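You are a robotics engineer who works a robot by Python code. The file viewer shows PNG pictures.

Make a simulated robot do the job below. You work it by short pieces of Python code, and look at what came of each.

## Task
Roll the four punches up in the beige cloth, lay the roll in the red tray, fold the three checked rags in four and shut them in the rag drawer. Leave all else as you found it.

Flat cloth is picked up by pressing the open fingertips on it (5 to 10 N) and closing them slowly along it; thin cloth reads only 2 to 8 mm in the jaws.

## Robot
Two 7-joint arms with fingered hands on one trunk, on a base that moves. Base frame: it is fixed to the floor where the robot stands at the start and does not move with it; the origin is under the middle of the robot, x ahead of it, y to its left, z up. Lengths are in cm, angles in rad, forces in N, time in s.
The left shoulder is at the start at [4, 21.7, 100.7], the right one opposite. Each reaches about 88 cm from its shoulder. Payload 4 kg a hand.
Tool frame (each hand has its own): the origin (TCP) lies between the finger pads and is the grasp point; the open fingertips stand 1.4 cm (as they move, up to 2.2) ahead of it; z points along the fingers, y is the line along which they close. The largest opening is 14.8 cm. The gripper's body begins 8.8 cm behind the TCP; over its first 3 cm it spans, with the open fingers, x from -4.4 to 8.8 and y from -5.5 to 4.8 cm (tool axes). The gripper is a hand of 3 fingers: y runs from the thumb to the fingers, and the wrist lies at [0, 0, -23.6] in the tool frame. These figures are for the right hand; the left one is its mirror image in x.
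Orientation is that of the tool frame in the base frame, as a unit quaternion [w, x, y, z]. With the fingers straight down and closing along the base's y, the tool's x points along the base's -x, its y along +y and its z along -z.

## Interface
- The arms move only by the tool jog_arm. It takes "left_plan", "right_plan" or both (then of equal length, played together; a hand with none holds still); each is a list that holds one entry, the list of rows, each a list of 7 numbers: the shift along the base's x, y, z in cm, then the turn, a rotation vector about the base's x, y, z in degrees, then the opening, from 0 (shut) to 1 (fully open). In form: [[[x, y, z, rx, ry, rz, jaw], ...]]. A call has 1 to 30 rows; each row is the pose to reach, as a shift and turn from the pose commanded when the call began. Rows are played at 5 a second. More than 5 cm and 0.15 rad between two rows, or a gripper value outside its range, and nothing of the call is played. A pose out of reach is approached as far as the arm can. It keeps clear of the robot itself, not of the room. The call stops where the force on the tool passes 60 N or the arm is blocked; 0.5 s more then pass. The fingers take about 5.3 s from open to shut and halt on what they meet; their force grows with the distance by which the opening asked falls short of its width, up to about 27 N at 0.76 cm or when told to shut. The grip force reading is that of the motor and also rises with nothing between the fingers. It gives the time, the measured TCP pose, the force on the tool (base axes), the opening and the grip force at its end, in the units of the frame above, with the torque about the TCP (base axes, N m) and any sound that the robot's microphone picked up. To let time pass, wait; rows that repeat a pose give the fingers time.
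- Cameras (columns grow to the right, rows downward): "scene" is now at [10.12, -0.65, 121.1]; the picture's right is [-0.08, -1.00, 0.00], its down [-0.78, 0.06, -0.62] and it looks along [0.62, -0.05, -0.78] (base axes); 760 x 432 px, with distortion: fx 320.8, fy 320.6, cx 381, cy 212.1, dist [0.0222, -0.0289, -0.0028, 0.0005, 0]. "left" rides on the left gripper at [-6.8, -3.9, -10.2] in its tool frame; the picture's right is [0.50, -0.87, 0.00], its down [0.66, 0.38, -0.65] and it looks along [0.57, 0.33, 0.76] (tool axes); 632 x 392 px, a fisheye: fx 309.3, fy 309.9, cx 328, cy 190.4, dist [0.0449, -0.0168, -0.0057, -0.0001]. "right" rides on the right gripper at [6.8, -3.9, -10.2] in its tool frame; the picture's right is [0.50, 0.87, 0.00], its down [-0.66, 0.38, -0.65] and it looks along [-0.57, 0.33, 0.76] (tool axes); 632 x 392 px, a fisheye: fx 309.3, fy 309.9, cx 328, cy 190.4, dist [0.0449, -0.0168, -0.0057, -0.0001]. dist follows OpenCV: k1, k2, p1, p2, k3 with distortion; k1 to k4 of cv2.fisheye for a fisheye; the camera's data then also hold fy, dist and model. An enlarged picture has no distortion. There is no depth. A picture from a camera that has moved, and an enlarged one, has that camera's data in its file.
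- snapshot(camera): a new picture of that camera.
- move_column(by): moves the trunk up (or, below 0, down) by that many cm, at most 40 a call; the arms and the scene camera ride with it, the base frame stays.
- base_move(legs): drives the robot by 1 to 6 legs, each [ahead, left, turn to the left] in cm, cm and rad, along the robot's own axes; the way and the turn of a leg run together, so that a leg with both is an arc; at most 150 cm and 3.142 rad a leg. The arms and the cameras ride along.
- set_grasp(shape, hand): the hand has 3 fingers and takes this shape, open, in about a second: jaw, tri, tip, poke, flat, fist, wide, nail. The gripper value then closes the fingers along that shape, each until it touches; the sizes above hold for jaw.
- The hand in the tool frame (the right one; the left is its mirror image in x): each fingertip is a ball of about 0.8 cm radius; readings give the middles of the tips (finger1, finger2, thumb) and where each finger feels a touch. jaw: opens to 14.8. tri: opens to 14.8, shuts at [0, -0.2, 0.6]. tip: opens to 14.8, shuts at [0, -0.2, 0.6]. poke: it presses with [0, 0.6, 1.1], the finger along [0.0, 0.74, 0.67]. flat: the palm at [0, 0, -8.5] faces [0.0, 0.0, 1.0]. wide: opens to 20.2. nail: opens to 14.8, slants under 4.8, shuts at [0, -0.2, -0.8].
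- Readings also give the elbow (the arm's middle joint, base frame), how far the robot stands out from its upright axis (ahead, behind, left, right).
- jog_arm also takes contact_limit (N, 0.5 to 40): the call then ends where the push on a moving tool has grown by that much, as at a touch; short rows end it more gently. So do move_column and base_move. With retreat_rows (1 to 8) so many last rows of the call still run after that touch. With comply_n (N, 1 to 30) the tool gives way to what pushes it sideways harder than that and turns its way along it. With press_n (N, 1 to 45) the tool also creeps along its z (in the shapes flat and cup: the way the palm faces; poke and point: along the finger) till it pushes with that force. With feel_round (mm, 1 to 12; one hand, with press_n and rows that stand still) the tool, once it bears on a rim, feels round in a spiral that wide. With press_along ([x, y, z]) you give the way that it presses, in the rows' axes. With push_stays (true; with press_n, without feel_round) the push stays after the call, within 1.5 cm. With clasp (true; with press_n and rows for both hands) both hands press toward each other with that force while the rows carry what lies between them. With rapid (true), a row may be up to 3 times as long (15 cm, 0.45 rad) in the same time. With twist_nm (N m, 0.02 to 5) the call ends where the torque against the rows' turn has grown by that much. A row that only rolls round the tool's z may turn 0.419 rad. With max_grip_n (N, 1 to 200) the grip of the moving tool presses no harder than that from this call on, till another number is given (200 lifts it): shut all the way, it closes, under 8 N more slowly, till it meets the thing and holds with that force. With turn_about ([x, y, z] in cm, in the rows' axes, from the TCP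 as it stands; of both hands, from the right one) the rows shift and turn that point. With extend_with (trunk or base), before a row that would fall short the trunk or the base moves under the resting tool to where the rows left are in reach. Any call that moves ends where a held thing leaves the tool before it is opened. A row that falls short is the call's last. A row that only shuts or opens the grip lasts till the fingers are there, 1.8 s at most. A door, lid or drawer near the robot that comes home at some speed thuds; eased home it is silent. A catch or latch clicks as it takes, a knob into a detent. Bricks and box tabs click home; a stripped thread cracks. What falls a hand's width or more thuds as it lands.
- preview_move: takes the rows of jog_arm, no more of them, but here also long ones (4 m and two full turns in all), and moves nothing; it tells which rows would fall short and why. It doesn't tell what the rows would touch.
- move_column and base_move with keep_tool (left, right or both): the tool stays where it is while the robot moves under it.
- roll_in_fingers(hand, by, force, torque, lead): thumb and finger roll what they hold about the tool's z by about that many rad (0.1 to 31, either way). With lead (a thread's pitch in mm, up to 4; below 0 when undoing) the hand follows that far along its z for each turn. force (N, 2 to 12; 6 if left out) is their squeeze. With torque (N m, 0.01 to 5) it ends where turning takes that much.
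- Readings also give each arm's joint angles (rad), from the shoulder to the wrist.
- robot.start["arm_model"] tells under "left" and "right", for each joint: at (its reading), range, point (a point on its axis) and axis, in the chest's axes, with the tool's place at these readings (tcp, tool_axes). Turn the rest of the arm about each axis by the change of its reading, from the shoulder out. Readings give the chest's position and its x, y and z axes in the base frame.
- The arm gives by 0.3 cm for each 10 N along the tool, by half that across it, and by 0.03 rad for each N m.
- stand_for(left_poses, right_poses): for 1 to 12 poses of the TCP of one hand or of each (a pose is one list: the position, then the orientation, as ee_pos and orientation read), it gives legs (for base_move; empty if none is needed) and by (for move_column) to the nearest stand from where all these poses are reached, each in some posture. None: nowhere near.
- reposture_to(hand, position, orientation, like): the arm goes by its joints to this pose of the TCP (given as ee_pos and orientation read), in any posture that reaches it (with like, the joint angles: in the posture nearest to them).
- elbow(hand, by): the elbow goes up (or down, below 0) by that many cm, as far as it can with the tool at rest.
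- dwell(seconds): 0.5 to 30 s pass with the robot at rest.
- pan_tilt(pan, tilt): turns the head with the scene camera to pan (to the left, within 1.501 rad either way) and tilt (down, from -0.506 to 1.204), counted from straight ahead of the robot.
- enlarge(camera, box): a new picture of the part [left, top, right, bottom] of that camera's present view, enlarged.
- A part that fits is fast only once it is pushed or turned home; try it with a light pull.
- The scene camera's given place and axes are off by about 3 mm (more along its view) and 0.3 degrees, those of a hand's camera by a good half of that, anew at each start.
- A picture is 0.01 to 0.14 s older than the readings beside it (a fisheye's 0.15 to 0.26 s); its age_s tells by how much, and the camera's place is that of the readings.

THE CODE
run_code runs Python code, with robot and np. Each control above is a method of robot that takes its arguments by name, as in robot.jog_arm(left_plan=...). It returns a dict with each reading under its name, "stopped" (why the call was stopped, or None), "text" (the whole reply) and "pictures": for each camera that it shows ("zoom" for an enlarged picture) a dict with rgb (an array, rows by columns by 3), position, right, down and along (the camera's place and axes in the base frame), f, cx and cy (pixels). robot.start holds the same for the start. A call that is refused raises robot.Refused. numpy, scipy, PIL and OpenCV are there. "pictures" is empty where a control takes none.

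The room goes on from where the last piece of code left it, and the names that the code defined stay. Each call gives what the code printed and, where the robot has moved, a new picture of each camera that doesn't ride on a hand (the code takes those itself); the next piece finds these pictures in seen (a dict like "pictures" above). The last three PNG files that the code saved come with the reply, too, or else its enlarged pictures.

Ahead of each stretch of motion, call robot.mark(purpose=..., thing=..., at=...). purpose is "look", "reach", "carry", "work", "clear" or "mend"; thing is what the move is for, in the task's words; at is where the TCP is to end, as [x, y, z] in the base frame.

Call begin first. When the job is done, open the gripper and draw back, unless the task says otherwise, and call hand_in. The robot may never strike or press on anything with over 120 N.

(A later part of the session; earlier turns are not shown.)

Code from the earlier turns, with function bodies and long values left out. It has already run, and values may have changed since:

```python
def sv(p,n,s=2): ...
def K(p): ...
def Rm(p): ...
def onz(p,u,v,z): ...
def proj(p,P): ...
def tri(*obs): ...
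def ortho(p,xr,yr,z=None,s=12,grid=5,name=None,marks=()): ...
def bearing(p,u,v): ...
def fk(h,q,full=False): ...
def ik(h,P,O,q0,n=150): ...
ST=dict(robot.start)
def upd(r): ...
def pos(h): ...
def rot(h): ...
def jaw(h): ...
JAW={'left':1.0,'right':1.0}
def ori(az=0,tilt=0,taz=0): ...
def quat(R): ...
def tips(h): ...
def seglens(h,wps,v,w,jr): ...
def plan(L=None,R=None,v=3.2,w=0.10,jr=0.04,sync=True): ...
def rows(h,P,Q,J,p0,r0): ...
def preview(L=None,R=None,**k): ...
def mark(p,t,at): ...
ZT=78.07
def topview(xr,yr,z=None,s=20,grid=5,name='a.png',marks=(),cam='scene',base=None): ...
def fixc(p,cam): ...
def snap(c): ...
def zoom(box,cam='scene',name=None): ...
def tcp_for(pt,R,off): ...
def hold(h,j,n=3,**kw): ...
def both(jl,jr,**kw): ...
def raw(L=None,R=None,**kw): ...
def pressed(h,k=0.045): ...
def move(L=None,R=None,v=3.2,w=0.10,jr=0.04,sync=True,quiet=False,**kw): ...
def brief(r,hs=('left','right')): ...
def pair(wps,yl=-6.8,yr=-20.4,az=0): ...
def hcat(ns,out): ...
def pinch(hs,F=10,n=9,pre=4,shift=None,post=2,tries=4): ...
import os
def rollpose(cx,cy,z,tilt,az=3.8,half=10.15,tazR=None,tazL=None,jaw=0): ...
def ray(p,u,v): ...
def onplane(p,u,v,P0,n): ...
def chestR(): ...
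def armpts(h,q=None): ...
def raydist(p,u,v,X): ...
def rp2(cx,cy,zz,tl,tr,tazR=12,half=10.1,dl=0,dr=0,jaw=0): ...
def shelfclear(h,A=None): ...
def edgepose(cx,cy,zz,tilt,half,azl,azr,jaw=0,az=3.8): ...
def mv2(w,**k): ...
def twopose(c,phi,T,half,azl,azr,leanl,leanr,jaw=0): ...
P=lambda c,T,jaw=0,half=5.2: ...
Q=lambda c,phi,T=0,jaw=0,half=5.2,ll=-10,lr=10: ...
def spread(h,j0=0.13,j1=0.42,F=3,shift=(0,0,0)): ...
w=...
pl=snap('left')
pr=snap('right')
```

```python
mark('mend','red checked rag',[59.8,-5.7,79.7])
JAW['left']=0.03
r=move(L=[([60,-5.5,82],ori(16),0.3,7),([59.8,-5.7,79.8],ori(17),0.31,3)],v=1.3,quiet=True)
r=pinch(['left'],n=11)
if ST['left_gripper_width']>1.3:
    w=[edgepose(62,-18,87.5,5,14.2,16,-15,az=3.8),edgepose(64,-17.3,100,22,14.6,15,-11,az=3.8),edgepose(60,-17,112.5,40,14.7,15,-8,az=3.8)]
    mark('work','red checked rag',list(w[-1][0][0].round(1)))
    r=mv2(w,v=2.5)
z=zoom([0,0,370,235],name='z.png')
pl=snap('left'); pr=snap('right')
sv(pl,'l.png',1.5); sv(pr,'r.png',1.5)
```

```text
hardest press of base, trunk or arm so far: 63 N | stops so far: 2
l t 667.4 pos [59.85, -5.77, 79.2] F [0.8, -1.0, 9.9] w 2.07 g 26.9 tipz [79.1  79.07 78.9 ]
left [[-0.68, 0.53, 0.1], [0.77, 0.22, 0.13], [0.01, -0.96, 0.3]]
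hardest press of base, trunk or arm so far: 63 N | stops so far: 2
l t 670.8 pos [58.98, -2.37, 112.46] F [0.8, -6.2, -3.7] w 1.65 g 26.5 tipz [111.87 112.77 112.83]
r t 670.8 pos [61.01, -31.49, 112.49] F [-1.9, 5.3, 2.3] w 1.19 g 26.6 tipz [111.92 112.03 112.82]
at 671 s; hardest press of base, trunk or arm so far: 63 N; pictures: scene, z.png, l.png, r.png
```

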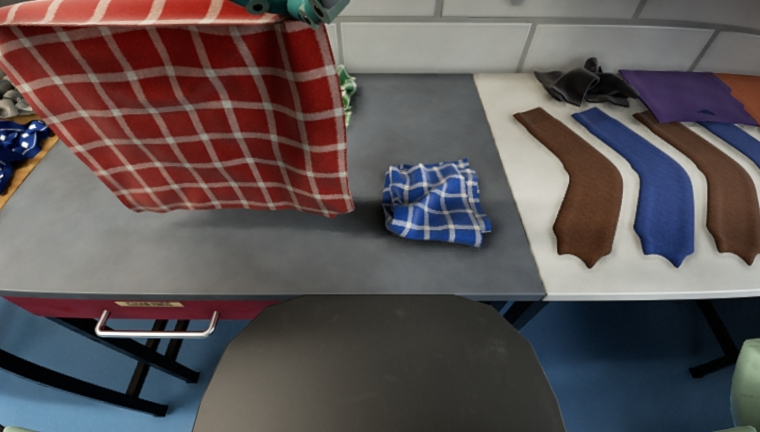

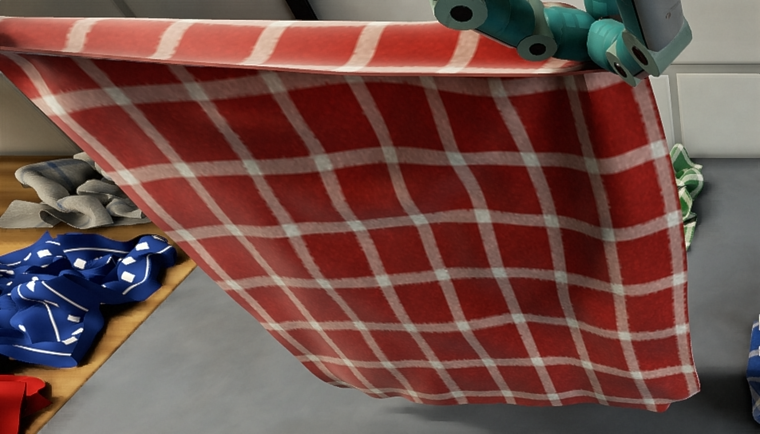

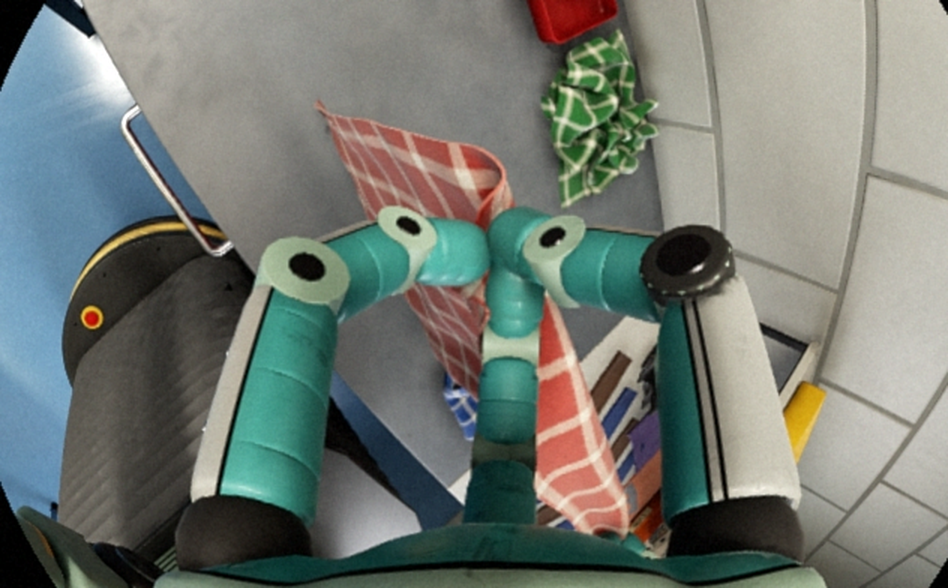

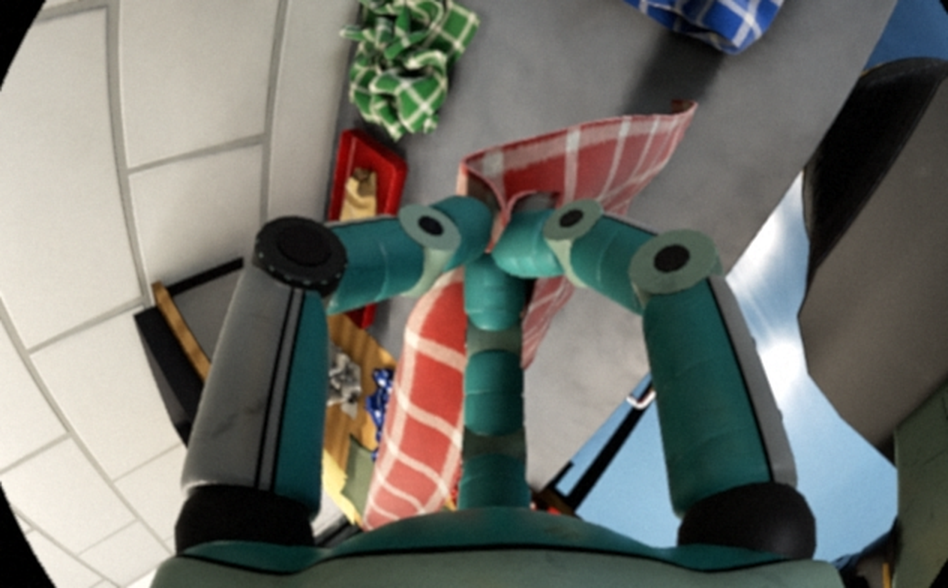

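```python
E=lambda cx,cy,zz_,T,az=3.8,half=14.3,jaw=0: edgepose(cx,cy,zz_,T,half,15,-8,az=az,jaw=jaw)
w=[E(56.5,-17.2,110.5,40),E(59.5,-17,106,38),E(69.5,-16.4,97.7,34),E(78,-15.8,91.9,30)]
r=preview(L=[a[0] for a in w],R=[a[1] for a in w]); assert 'every row is in reach' in r['text']
mark('work','red checked rag',list(w[-1][0][0].round(1)))
r=mv2(w,v=2.0)
zz,_=topview((50,92),(-42,8),ZT+0.2,16,2,'d.png')
```

```text
11 rows: every row is in reach
left fingertips at the last pose, as now bent (base frame): [[76.4, -1.2, 91.5], [77.5, -2.2, 92.1], [77.8, -1.2, 92.2]]
right fingertips at the last pose, as now bent (base frame): [[78.5, -30.5, 91.4], [78.7, -29.5, 91.5], [79.9, -30.4, 92.1]]
hardest press of base, trunk or arm so far: 63 N | stops so far: 2
l t 677.6 pos [77.0, -1.47, 91.98] F [-0.1, -2.6, -2.3] w 1.63 g 26.5 tipz [91.51 92.19 92.23]
r t 677.6 pos [78.88, -30.17, 91.99] F [-1.2, 2.1, 1.7] w 1.19 g 26.9 tipz [91.48 91.55 92.16]
at 678 s; hardest press of base, trunk or arm so far: 63 N; pictures: scene, d.png
```

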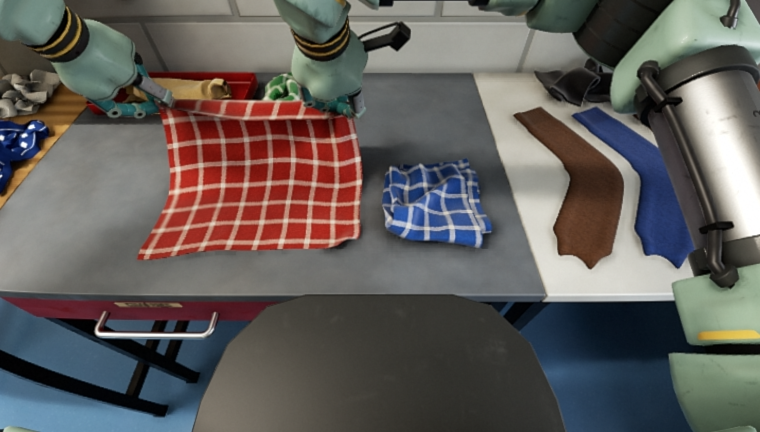

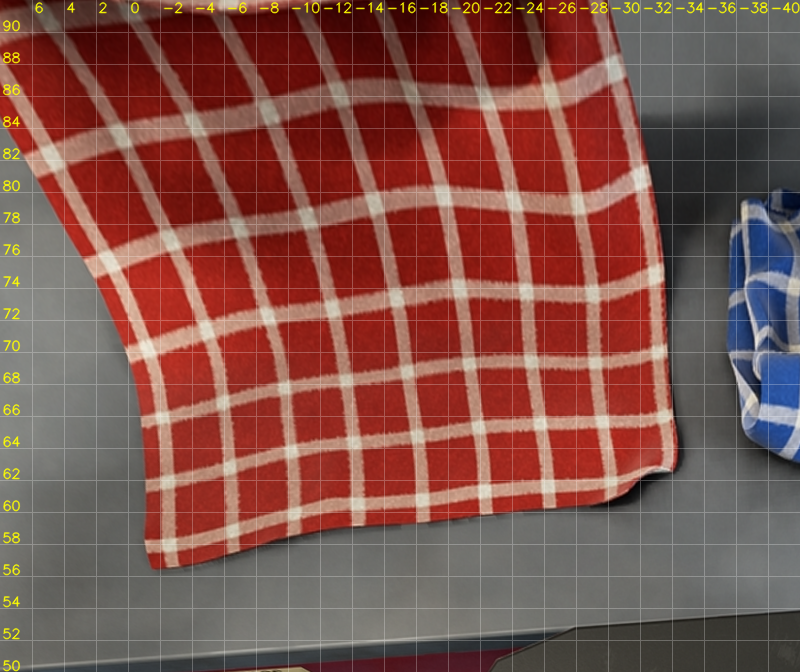

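```python
w=[E(84.5,-15.6,90.3,30,az=4.5,half=14.2)]
mark('work','red checked rag',list(w[-1][0][0].round(1)))
r=mv2(w,v=2.0)
zz,_=topview((50,92),(-42,8),ZT+0.2,16,2,'d.png')
```

```text
hardest press of base, trunk or arm so far: 63 N | stops so far: 2
l t 679.0 pos [83.36, -1.39, 90.27] F [-0.1, -1.7, -2.7] w 1.63 g 26.8 tipz [89.8  90.48 90.51]
r t 679.0 pos [85.59, -29.81, 90.24] F [-1.3, 0.3, 1.4] w 1.19 g 26.8 tipz [89.73 89.8  90.35]
at 679 s; hardest press of base, trunk or arm so far: 63 N; pictures: scene, d.png
```

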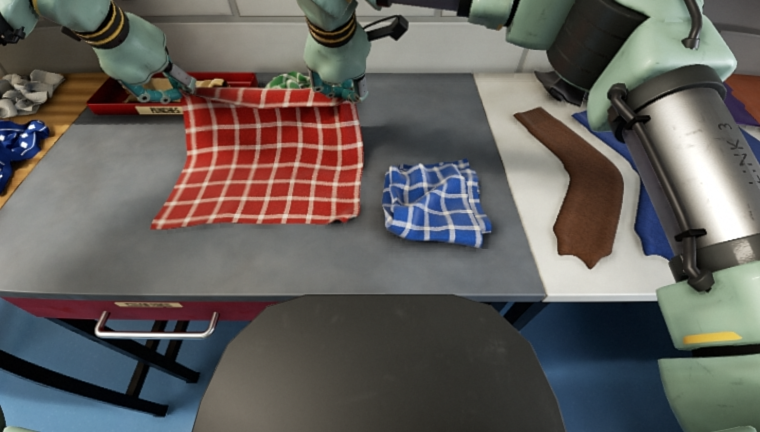

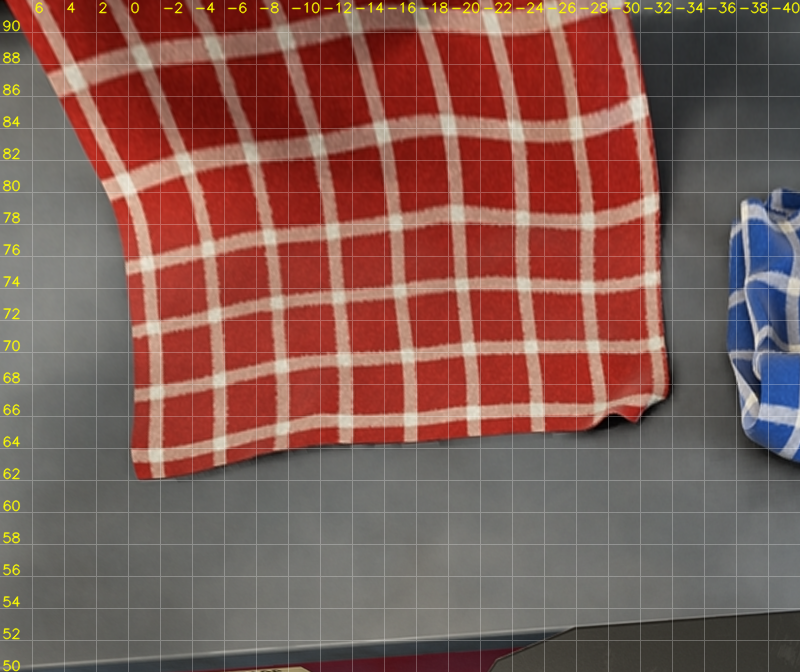

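```python
Lw=[([78.5,-1.9,90.0],ori(15,22,3.8),0),([72.3,-2.4,85.8],ori(15,12,3.8),0),([67.2,-2.8,82.2],ori(15,3,3.8),0),([65.5,-3.0,79.85],ori(15),0,3)]
Rw=[([81,-30.1,90.0],ori(-8,22,3.8),0),([75,-30.5,85.8],ori(-8,12,3.8),0),([69.9,-30.6,82.2],ori(-8,3,3.8),0),([68.4,-30.0,79.85],ori(-8),0,3)]
mark('work','red checked rag',[65.5,-3,79.85])
r=move(L=Lw,R=Rw,v=1.8)
zz,_=topview((56,88),(-40,6),ZT+0.3,18,2,'d.png')
pl=snap('left'); pr=snap('right')
sv(pl,'l.png',1.5); sv(pr,'r.png',1.5)
```

```text
hardest press of base, trunk or arm so far: 63 N | stops so far: 2
l t 682.5 pos [65.59, -2.97, 79.96] F [0.6, 1.0, 1.4] w 1.61 g 27.2 tipz [79.84 79.96 79.83]
r t 682.5 pos [68.44, -30.05, 79.8] F [1.2, 0.4, -0.3] w 1.19 g 27.3 tipz [79.58 79.49 79.45]
at 683 s; hardest press of base, trunk or arm so far: 63 N; pictures: scene, d.png, l.png, r.png
```

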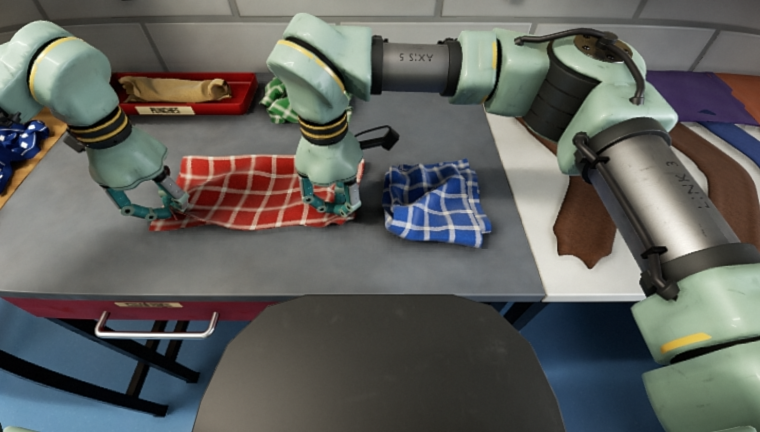

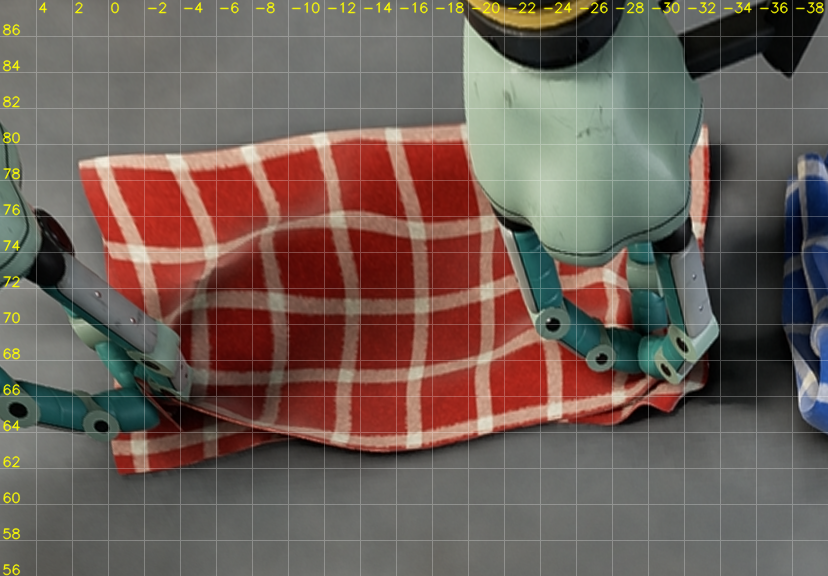

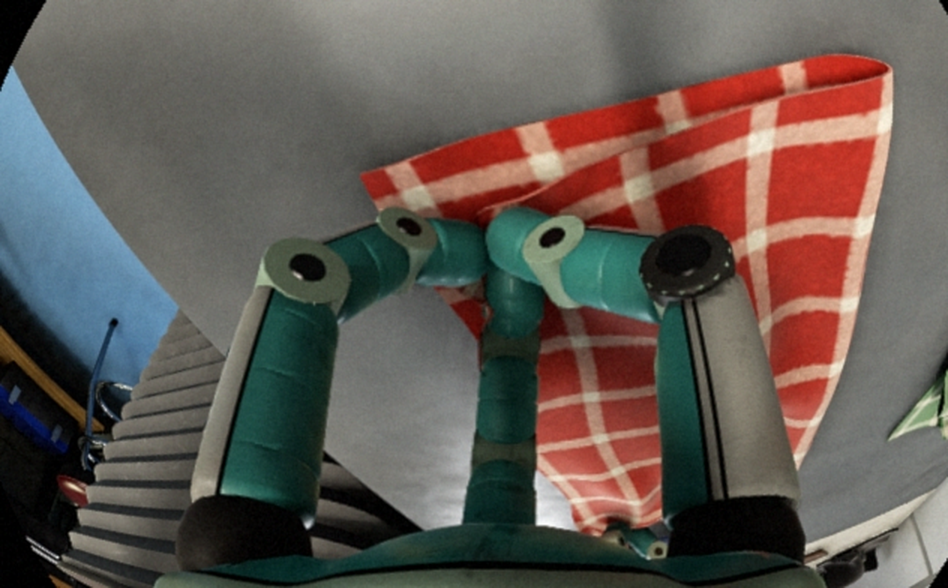

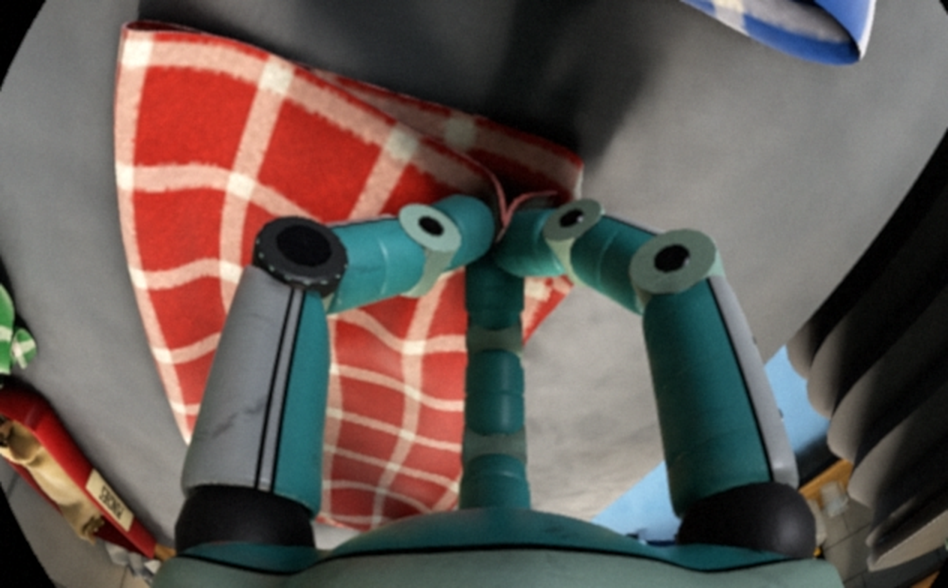

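```python
mark('clear','red checked rag',[65,-2.6,83])
nn=7
rowsL=[[-0.5*i/nn,0.5*i/nn,0,0,0,0,0.11+0.25*i/nn] for i in range(nn+1)]+[[-0.5,0.5,0,0,0,0,0.36]]*2
rowsR=[[0,0,0,0,0,0,0.09+0.2*i/nn] for i in range(nn+1)]+[[0,0,0,0,0,0,0.29]]*2
r=raw(L=rowsL,R=rowsR,press_n=3);pressed('left');pressed('right')
mark('reach','red checked rag',[79,-24,86])
r=move(L=[([65.5,-3,83.5],ori(15),0.35,2),([78,-17,86],ori(5,-6,0),0.3)],R=[([68.5,-30,83],ori(-5),0.32,2),([68.8,-29.8,84.5],ori(10),0.35)],v=2.8)
pl=snap('left'); pr=snap('right')
zz,_=topview((56,88),(-40,6),ZT+0.3,18,2,'d.png')
zr=zoom([60,0,470,230],'right')
ortho(zr,(60,86),(-38,-20),ZT+0.3,26,2,'a.png');
```

```text
hardest press of base, trunk or arm so far: 63 N | stops so far: 2
l t 686.0 pos [65.0, -2.55, 79.75] F [-0.3, 1.8, 5.0] w 8.89 g 0.0 tipz [79.03 79.17 79.18]
r t 686.0 pos [68.36, -30.07, 79.73] F [0.7, 0.9, 2.1] w 3.56 g 0.1 tipz [79.14 79.1  79.09]
hardest press of base, trunk or arm so far: 63 N | stops so far: 2
l t 688.6 pos [78.03, -16.92, 86.06] F [-0.1, 0.9, -0.1] w 4.51 g 0.1 tipz [85.63 85.52 85.07]
r t 688.6 pos [68.93, -29.79, 84.48] F [0.1, 0.7, -0.4] w 5.13 g 0.0 tipz [83.9  83.83 83.89]
at 689 s; hardest press of base, trunk or arm so far: 63 N; pictures: scene, d.png, a.png
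```

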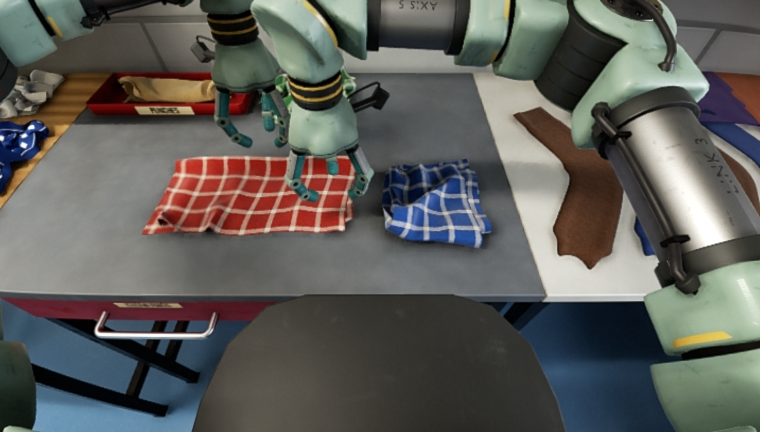

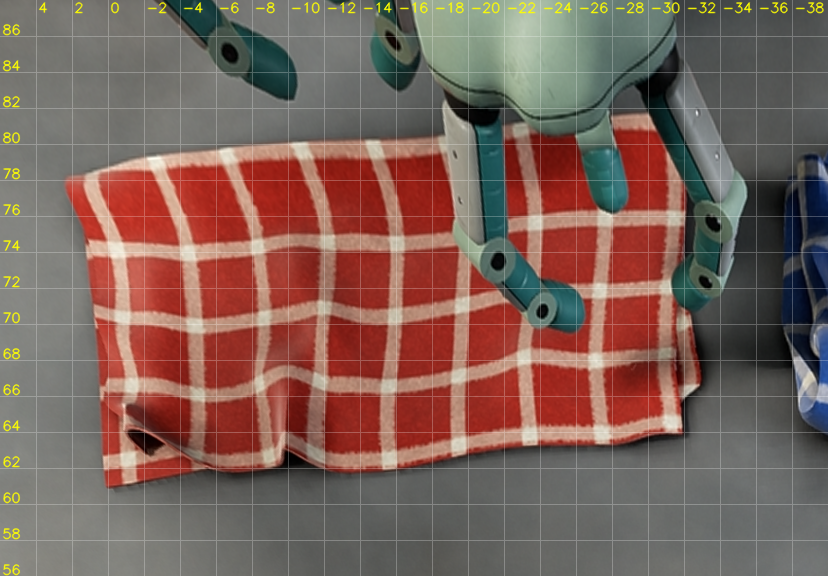

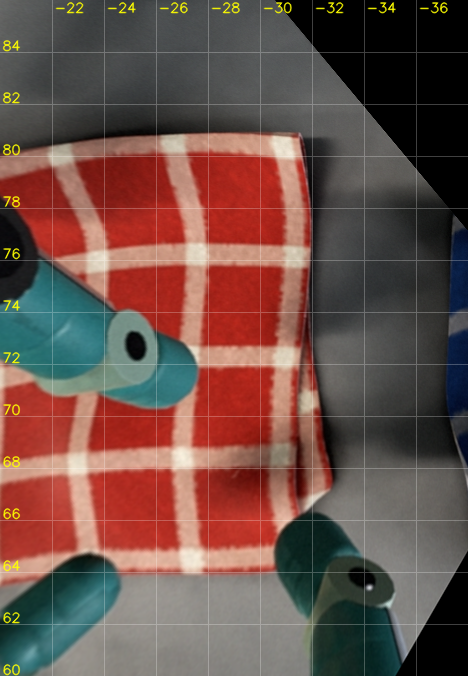

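```python
mark('reach','red checked rag',[68.15,-28.9,79.85])
Lw=[([80.5,-25.5,84],ori(-4,-12,20),0.29,5)];Rw=[([68.2,-28.9,82],ori(22),0.36,2),([68.15,-28.9,79.9],ori(23),0.36,3)]
r=preview(L=Lw,R=Rw); assert 'every row is in reach' in r['text']
r=move(L=Lw,R=Rw,v=1.5)
mark('work','red checked rag',[68.15,-28.9,79.3])
r=pinch(['right'],n=12)
r=move(R=[([68.2,-28.9,80.5],ori(23,16,0),0,4)],v=1.5)
pl=snap('left'); pr=snap('right')
sv(pr,'r.png',1.5)
ortho(pl,(62,86),(-38,-18),ZT+0.3,26,2,'a.png');
z=zoom([270,150,400,250],name='z.png')
```

```text
6 rows: every row is in reach
left fingertips at the last pose, as now bent (base frame): [[79.1, -22.9, 83.5], [78.8, -28.1, 83.9], [83.4, -25.8, 82.8]]
right fingertips at the last pose, as now bent (base frame): [[67.7, -32.3, 79.3], [65.4, -26.8, 79.3], [71.3, -27.6, 79.3]]
hardest press of base, trunk or arm so far: 63 N | stops so far: 2
l t 690.5 pos [80.58, -25.54, 84.01] F [-0.2, 1.2, 0.5] w 4.42 g 0.1 tipz [83.49 83.82 82.87]
r t 690.5 pos [68.14, -28.94, 79.91] F [0.3, 1.0, 0.1] w 5.17 g 0.1 tipz [79.36 79.3  79.29]
hardest press of base, trunk or arm so far: 63 N | stops so far: 2
r t 696.7 pos [68.16, -28.88, 79.21] F [1.5, 1.1, 10.1] w 1.91 g 27.5 tipz [79.07 79.14 78.96]
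right [[0.68, 0.58, 0.14], [-0.76, 0.54, 0.07], [0.04, -0.97, 0.25]]
hardest press of base, trunk or arm so far: 63 N | stops so far: 2
r t 698.0 pos [68.12, -28.92, 80.56] F [0.1, -0.1, 0.4] w 1.8 g 26.6 tipz [80.33 80.2  80.57]
at 698 s; hardest press of base, trunk or arm so far: 63 N; pictures: scene, r.png, a.png, z.png
```

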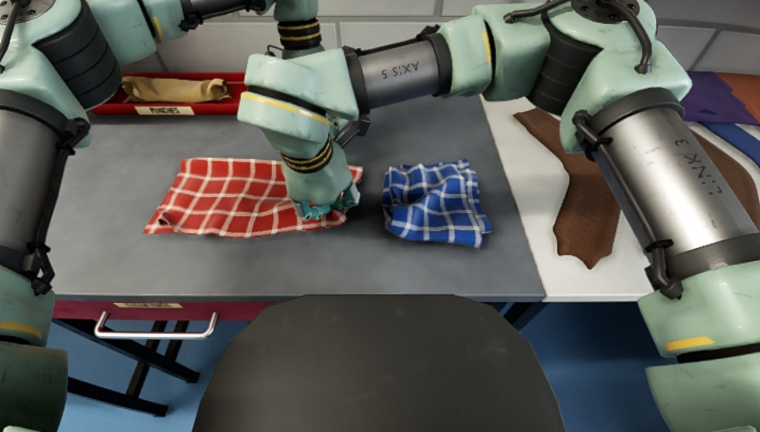

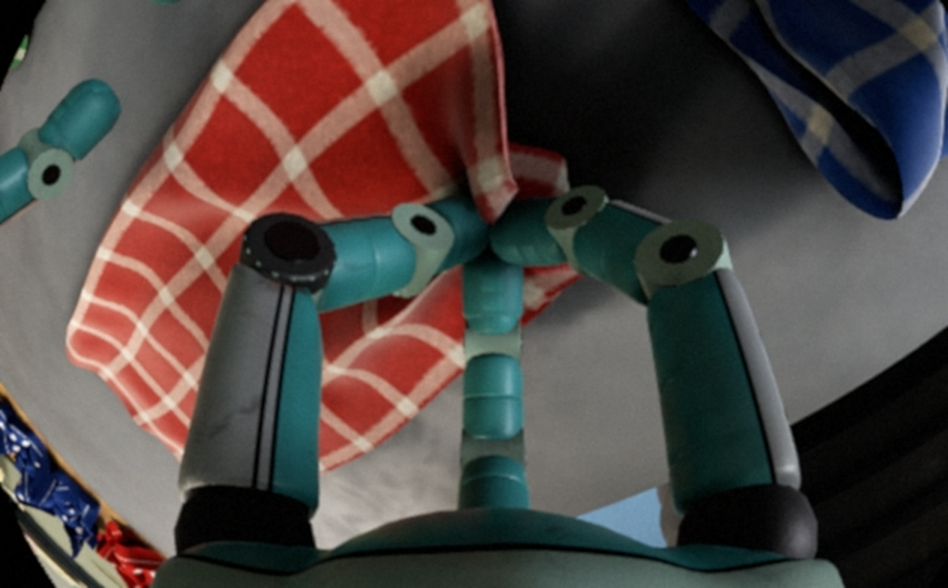

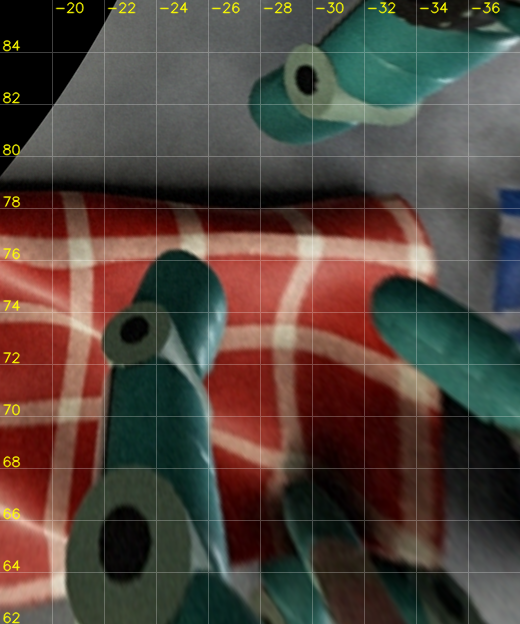

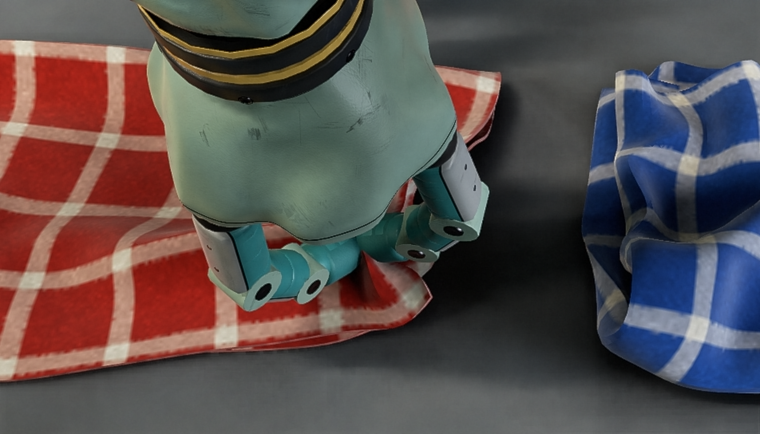

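```python
mark('reach','red checked rag',[77.2,-29.2,79.8])
Lw=[([77.6,-28.9,82.6],ori(-6,-4,20),0.28,3),([77.2,-29.2,79.85],ori(-6),0.28,3)]
r=preview(L=Lw); assert 'every row is in reach' in r['text']
r=move(L=Lw,v=1.5)
mark('work','red checked rag',[77.2,-29.2,79.3])
r=pinch(['left'],n=10)
r=move(L=[([77.4,-28.2,85],ori(-6,-10,0),0)],R=[([68.0,-27.9,85],ori(23,14,0),0)],v=1.3)
pl=snap('left'); pr=snap('right')
sv(pl,'l.png',1.5);sv(pr,'r.png',1.5)
z=zoom([250,140,400,250],name='z.png')
```

```text
6 rows: every row is in reach
left fingertips at the last pose, as now bent (base frame): [[75.9, -26.4, 79.3], [75.4, -31.6, 79.3], [80.1, -29.5, 79.3]]
hardest press of base, trunk or arm so far: 63 N | stops so far: 2
l t 700.1 pos [77.14, -29.23, 79.93] F [0.0, 0.5, 0.1] w 4.2 g 0.1 tipz [79.29 79.33 79.37]
hardest press of base, trunk or arm so far: 63 N | stops so far: 2
l t 705.1 pos [77.12, -29.26, 79.21] F [-3.1, 1.1, 9.8] w 1.96 g 27.7 tipz [79.05 79.04 79.06]
left [[-0.84, 0.46, 0.16], [0.73, 0.32, 0.17], [0.03, -0.96, 0.14]]
hardest press of base, trunk or arm so far: 63 N | stops so far: 2
l t 706.7 pos [77.33, -28.15, 84.89] F [-4.2, 1.4, -0.3] w 1.91 g 26.4 tipz [84.8  84.79 84.47]
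r t 706.7 pos [68.12, -27.84, 84.99] F [3.8, -0.9, 1.2] w 1.78 g 27.0 tipz [84.76 84.64 84.97]
at 707 s; hardest press of base, trunk or arm so far: 63 N; pictures: scene, l.png, r.png, z.png
```

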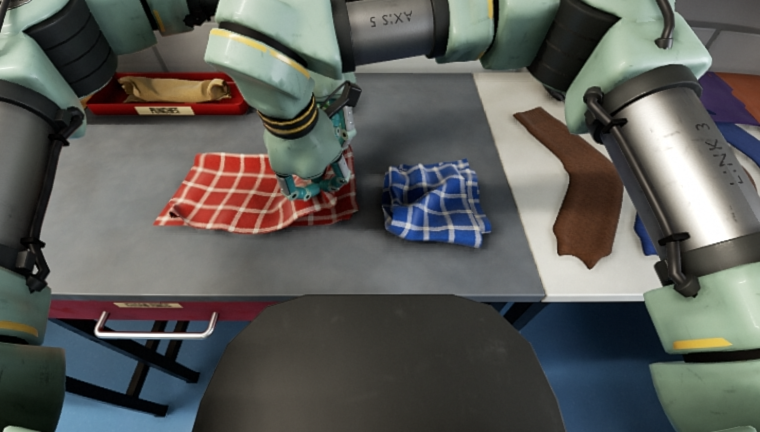

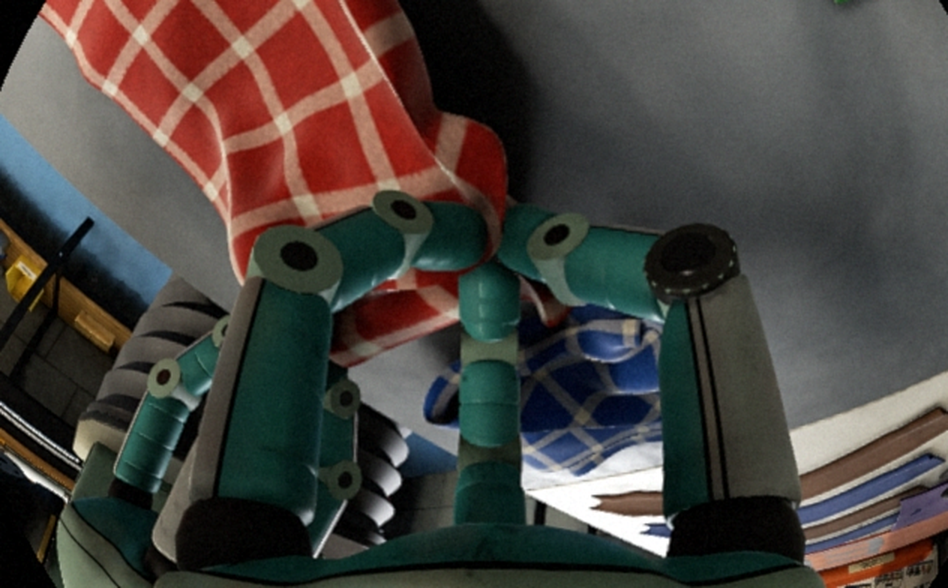

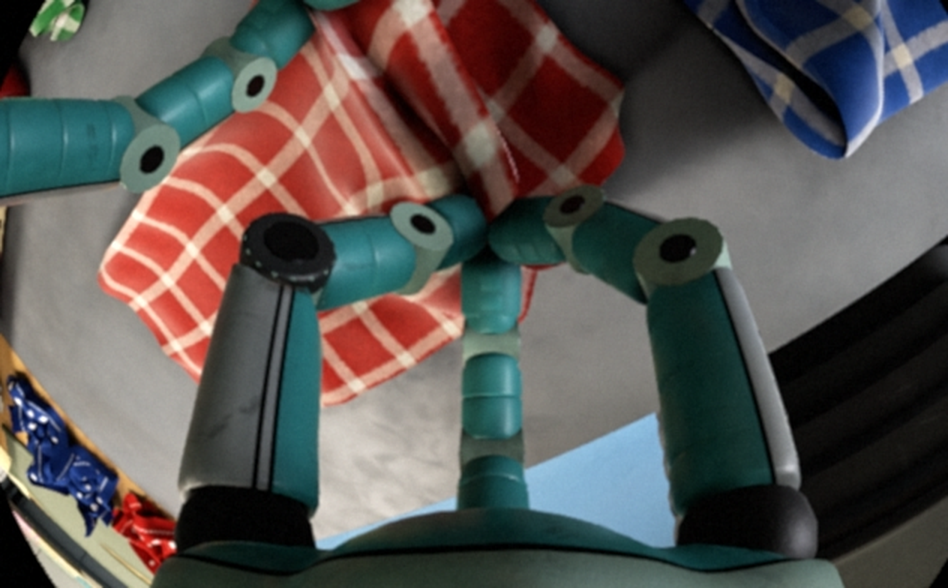

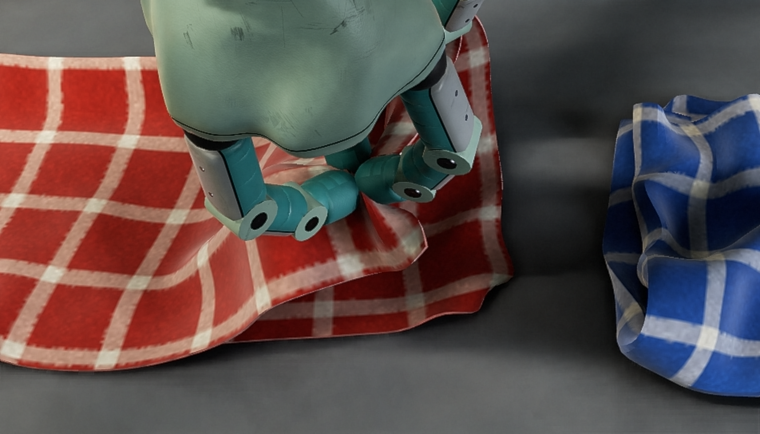

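```python
mark('mend','red checked rag',[70.2,-28.9,80.1])
Lw=[([77.6,-29.0,80.8],ori(-4,-20,10),0,5)];Rw=[([70.2,-28.8,80.1],ori(2,4,0),0,5)]
r=preview(L=Lw,R=Rw); assert 'every row is in reach' in r['text']
r=move(L=Lw,R=Rw,v=1.2,quiet=True)
JAW['right']=0.11
r=move(R=[([69.8,-28.8,80.6],ori(0,2,0),0.2,3),([68.2,-28.9,81.6],ori(0),0.31,3)],v=1.2)
pl=snap('left'); pr=snap('right')
sv(pr,'r.png',1.5)
tr=[tuple(t[:2]) for t in tips('right')];print(tr)
zr=zoom([200,40,480,260],'right')
ortho(zr,(60,78),(-38,-20),ZT+0.2,30,2,'a.png',tr);
topview((60,78),(-38,-20),ZT+0.2,30,2,'b.png',tr);
hcat(['a.png','b.png'],'c.png'); os.remove('a.png'); os.remove('b.png')
```

```text
5 rows: every row is in reach
left fingertips at the last pose, as now bent (base frame): [[77.2, -28.2, 80.9], [77.2, -29.7, 81.0], [78.5, -29.1, 80.4]]
right fingertips at the last pose, as now bent (base frame): [[69.7, -29.6, 79.9], [69.7, -28.2, 79.9], [71.1, -28.8, 80.0]]
hardest press of base, trunk or arm so far: 63 N | stops so far: 2
r t 710.1 pos [68.19, -28.92, 81.53] F [0.4, 1.2, -0.1] w 4.6 g 0.1 tipz [80.92 80.91 80.93]
[(np.float64(66.56850735369875), np.float64(-31.625460722756106)), (np.float64(66.6631516023291), np.float64(-26.195176597802742)), (np.float64(71.26072138569432), np.float64(-28.87216002584773))]
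at 710 s; hardest press of base, trunk or arm so far: 63 N; pictures: scene, r.png, c.png
```

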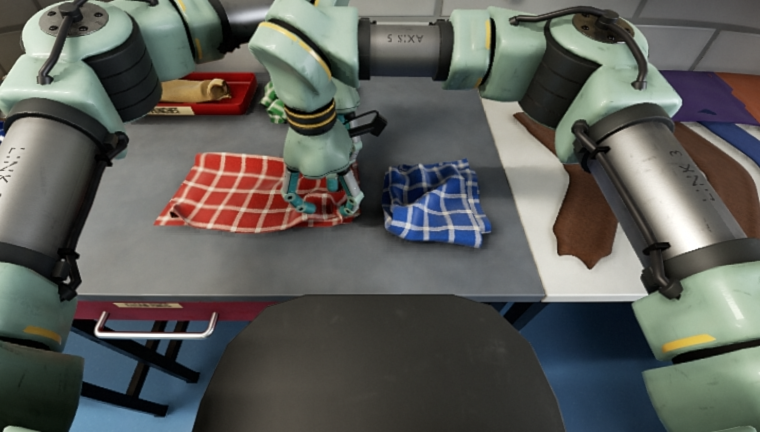

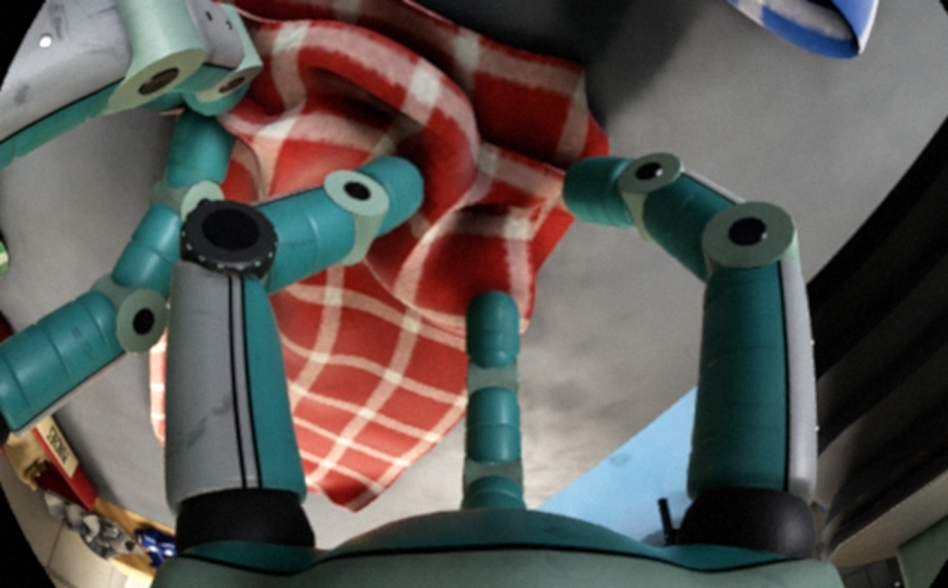

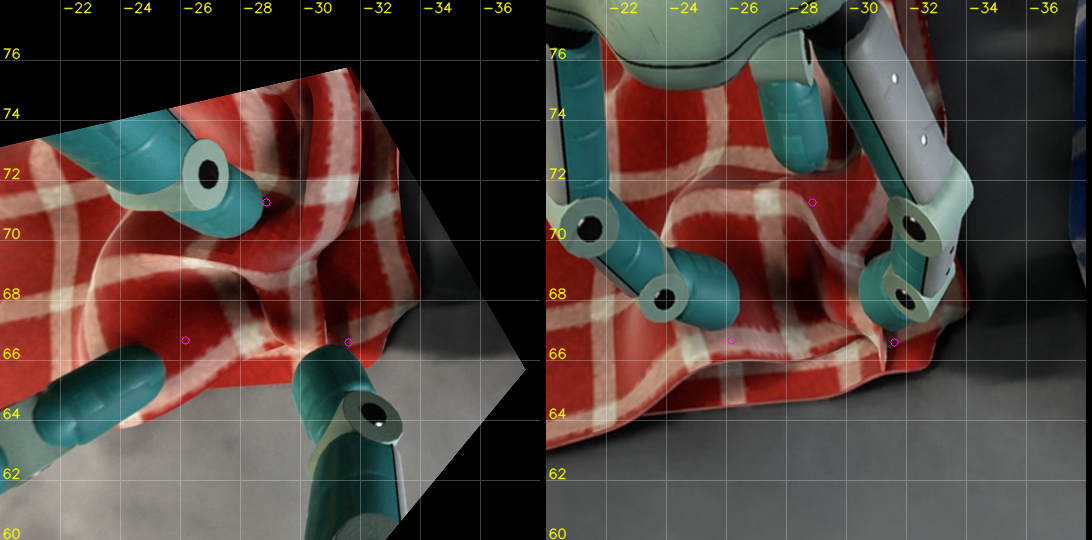

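```python
Rw=[([68.75,-29.7,82.0],ori(-70),0.32),([68.75,-29.7,79.85],ori(-75),0.32,3)]
r=preview(R=Rw); assert 'every row is in reach' in r['text']
mark('mend','red checked rag',[68.75,-29.7,79.3])
r=move(R=Rw,v=1.2,w=0.14)
r=pinch(['right'],n=11)
r=move(L=[([77.3,-28.2,85],ori(-4,-18,10),0)],R=[([68.6,-28.7,85],ori(-75,10,0),0)],v=1.3)
pl=snap('left'); pr=snap('right')
sv(pl,'l.png',1.5);sv(pr,'r.png',1.5)
z=zoom([250,140,400,250],name='z.png')
```

```text
16 rows: every row is in reach
right fingertips at the last pose, as now bent (base frame): [[65.7, -28.9, 79.3], [71.0, -27.6, 79.3], [69.5, -32.7, 79.3]]
hardest press of base, trunk or arm so far: 63 N | stops so far: 2
r t 714.3 pos [68.72, -29.74, 79.89] F [0.8, 0.5, 1.0] w 4.64 g 0.0 tipz [79.29 79.27 79.29]
hardest press of base, trunk or arm so far: 63 N | stops so far: 2
r t 719.9 pos [68.81, -29.72, 79.26] F [3.1, 1.4, 9.9] w 2.09 g 26.7 tipz [79.03 79.18 78.94]
right [[0.77, 0.45, 0.23], [-0.97, 0.22, 0.08], [-0.06, -1.17, 0.32]]
hardest press of base, trunk or arm so far: 63 N | stops so far: 2
l t 721.5 pos [77.4, -28.18, 85.01] F [-0.1, 0.6, 0.2] w 1.65 g 26.9 tipz [84.86 85.05 84.37]
r t 721.5 pos [68.5, -28.67, 85.0] F [0.2, 0.1, 0.6] w 1.89 g 26.9 tipz [84.74 85.13 84.74]
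at 722 s; hardest press of base, trunk or arm so far: 63 N; pictures: scene, l.png, r.png, z.png
```

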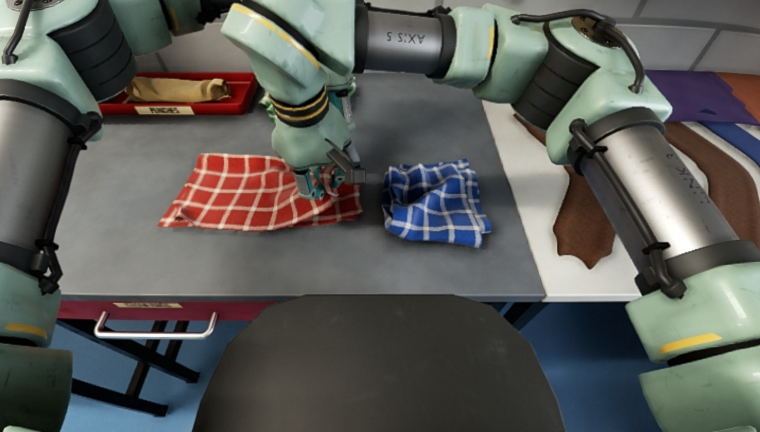

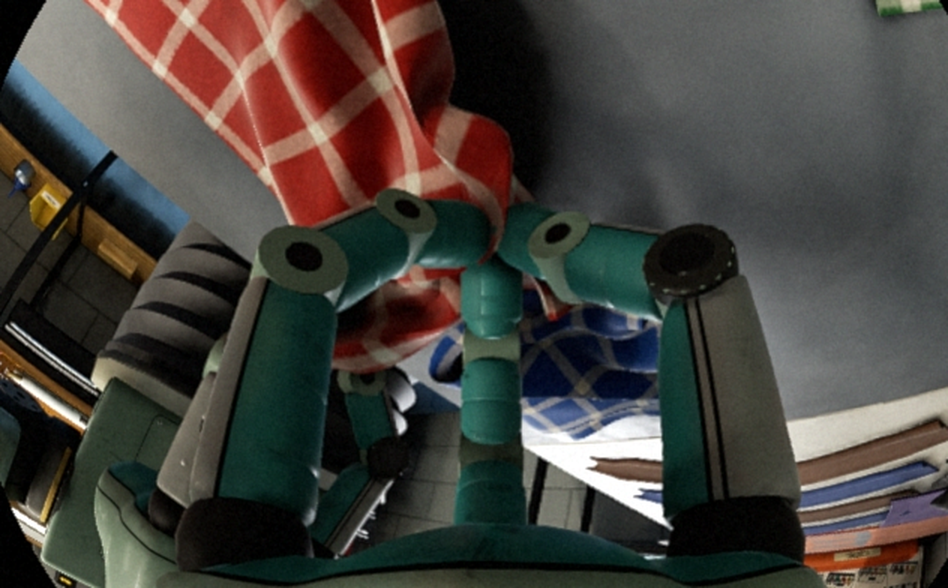

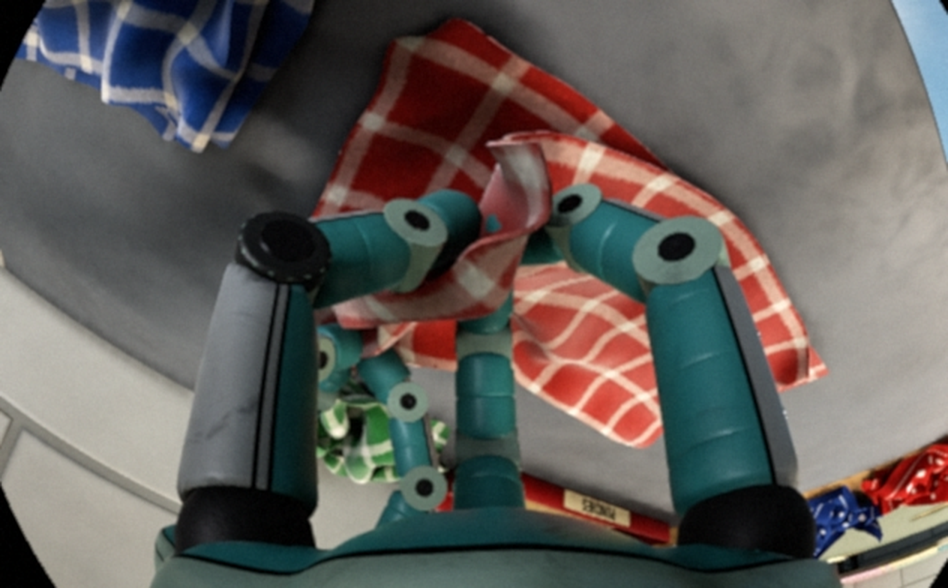

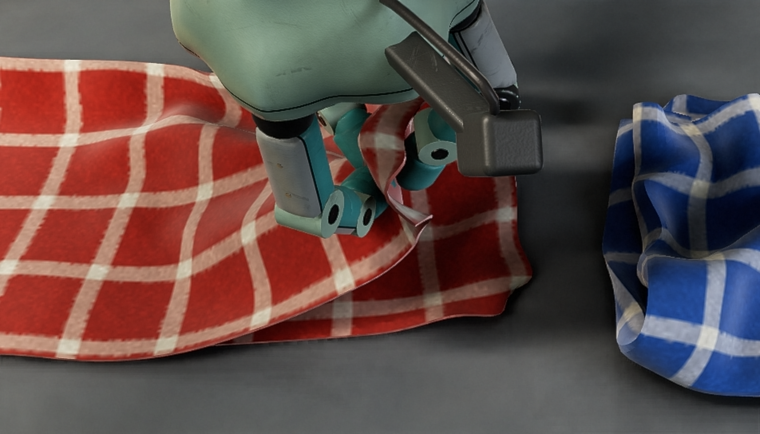

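```python
mark('work','red checked rag',list(pos('right')))
r=upd(robot.base_move(legs=[[0,12,0]],keep_tool='both'));brief(r);print(ST['robot x, y, heading'])
zz,_=topview((56,88),(-40,6),ZT+0.3,18,2,'d.png')
pr=snap('right');pl=snap('left')
ortho(pr,(56,88),(-22,6),ZT+0.3,18,2,'a.png');
```

```text
hardest press of base, trunk or arm so far: 63 N | stops so far: 2
l t 724.9 pos [77.41, -27.9, 84.98] F [-0.3, 0.9, 0.8] w 1.65 g 27.1 tipz [84.83 85.02 84.34]
r t 724.9 pos [68.5, -28.44, 84.99] F [0.1, 0.5, 0.4] w 1.89 g 27.1 tipz [84.73 85.12 84.73]
[24.54, -27.88, 0.071]
at 725 s; hardest press of base, trunk or arm so far: 63 N; pictures: scene, d.png, a.png
```

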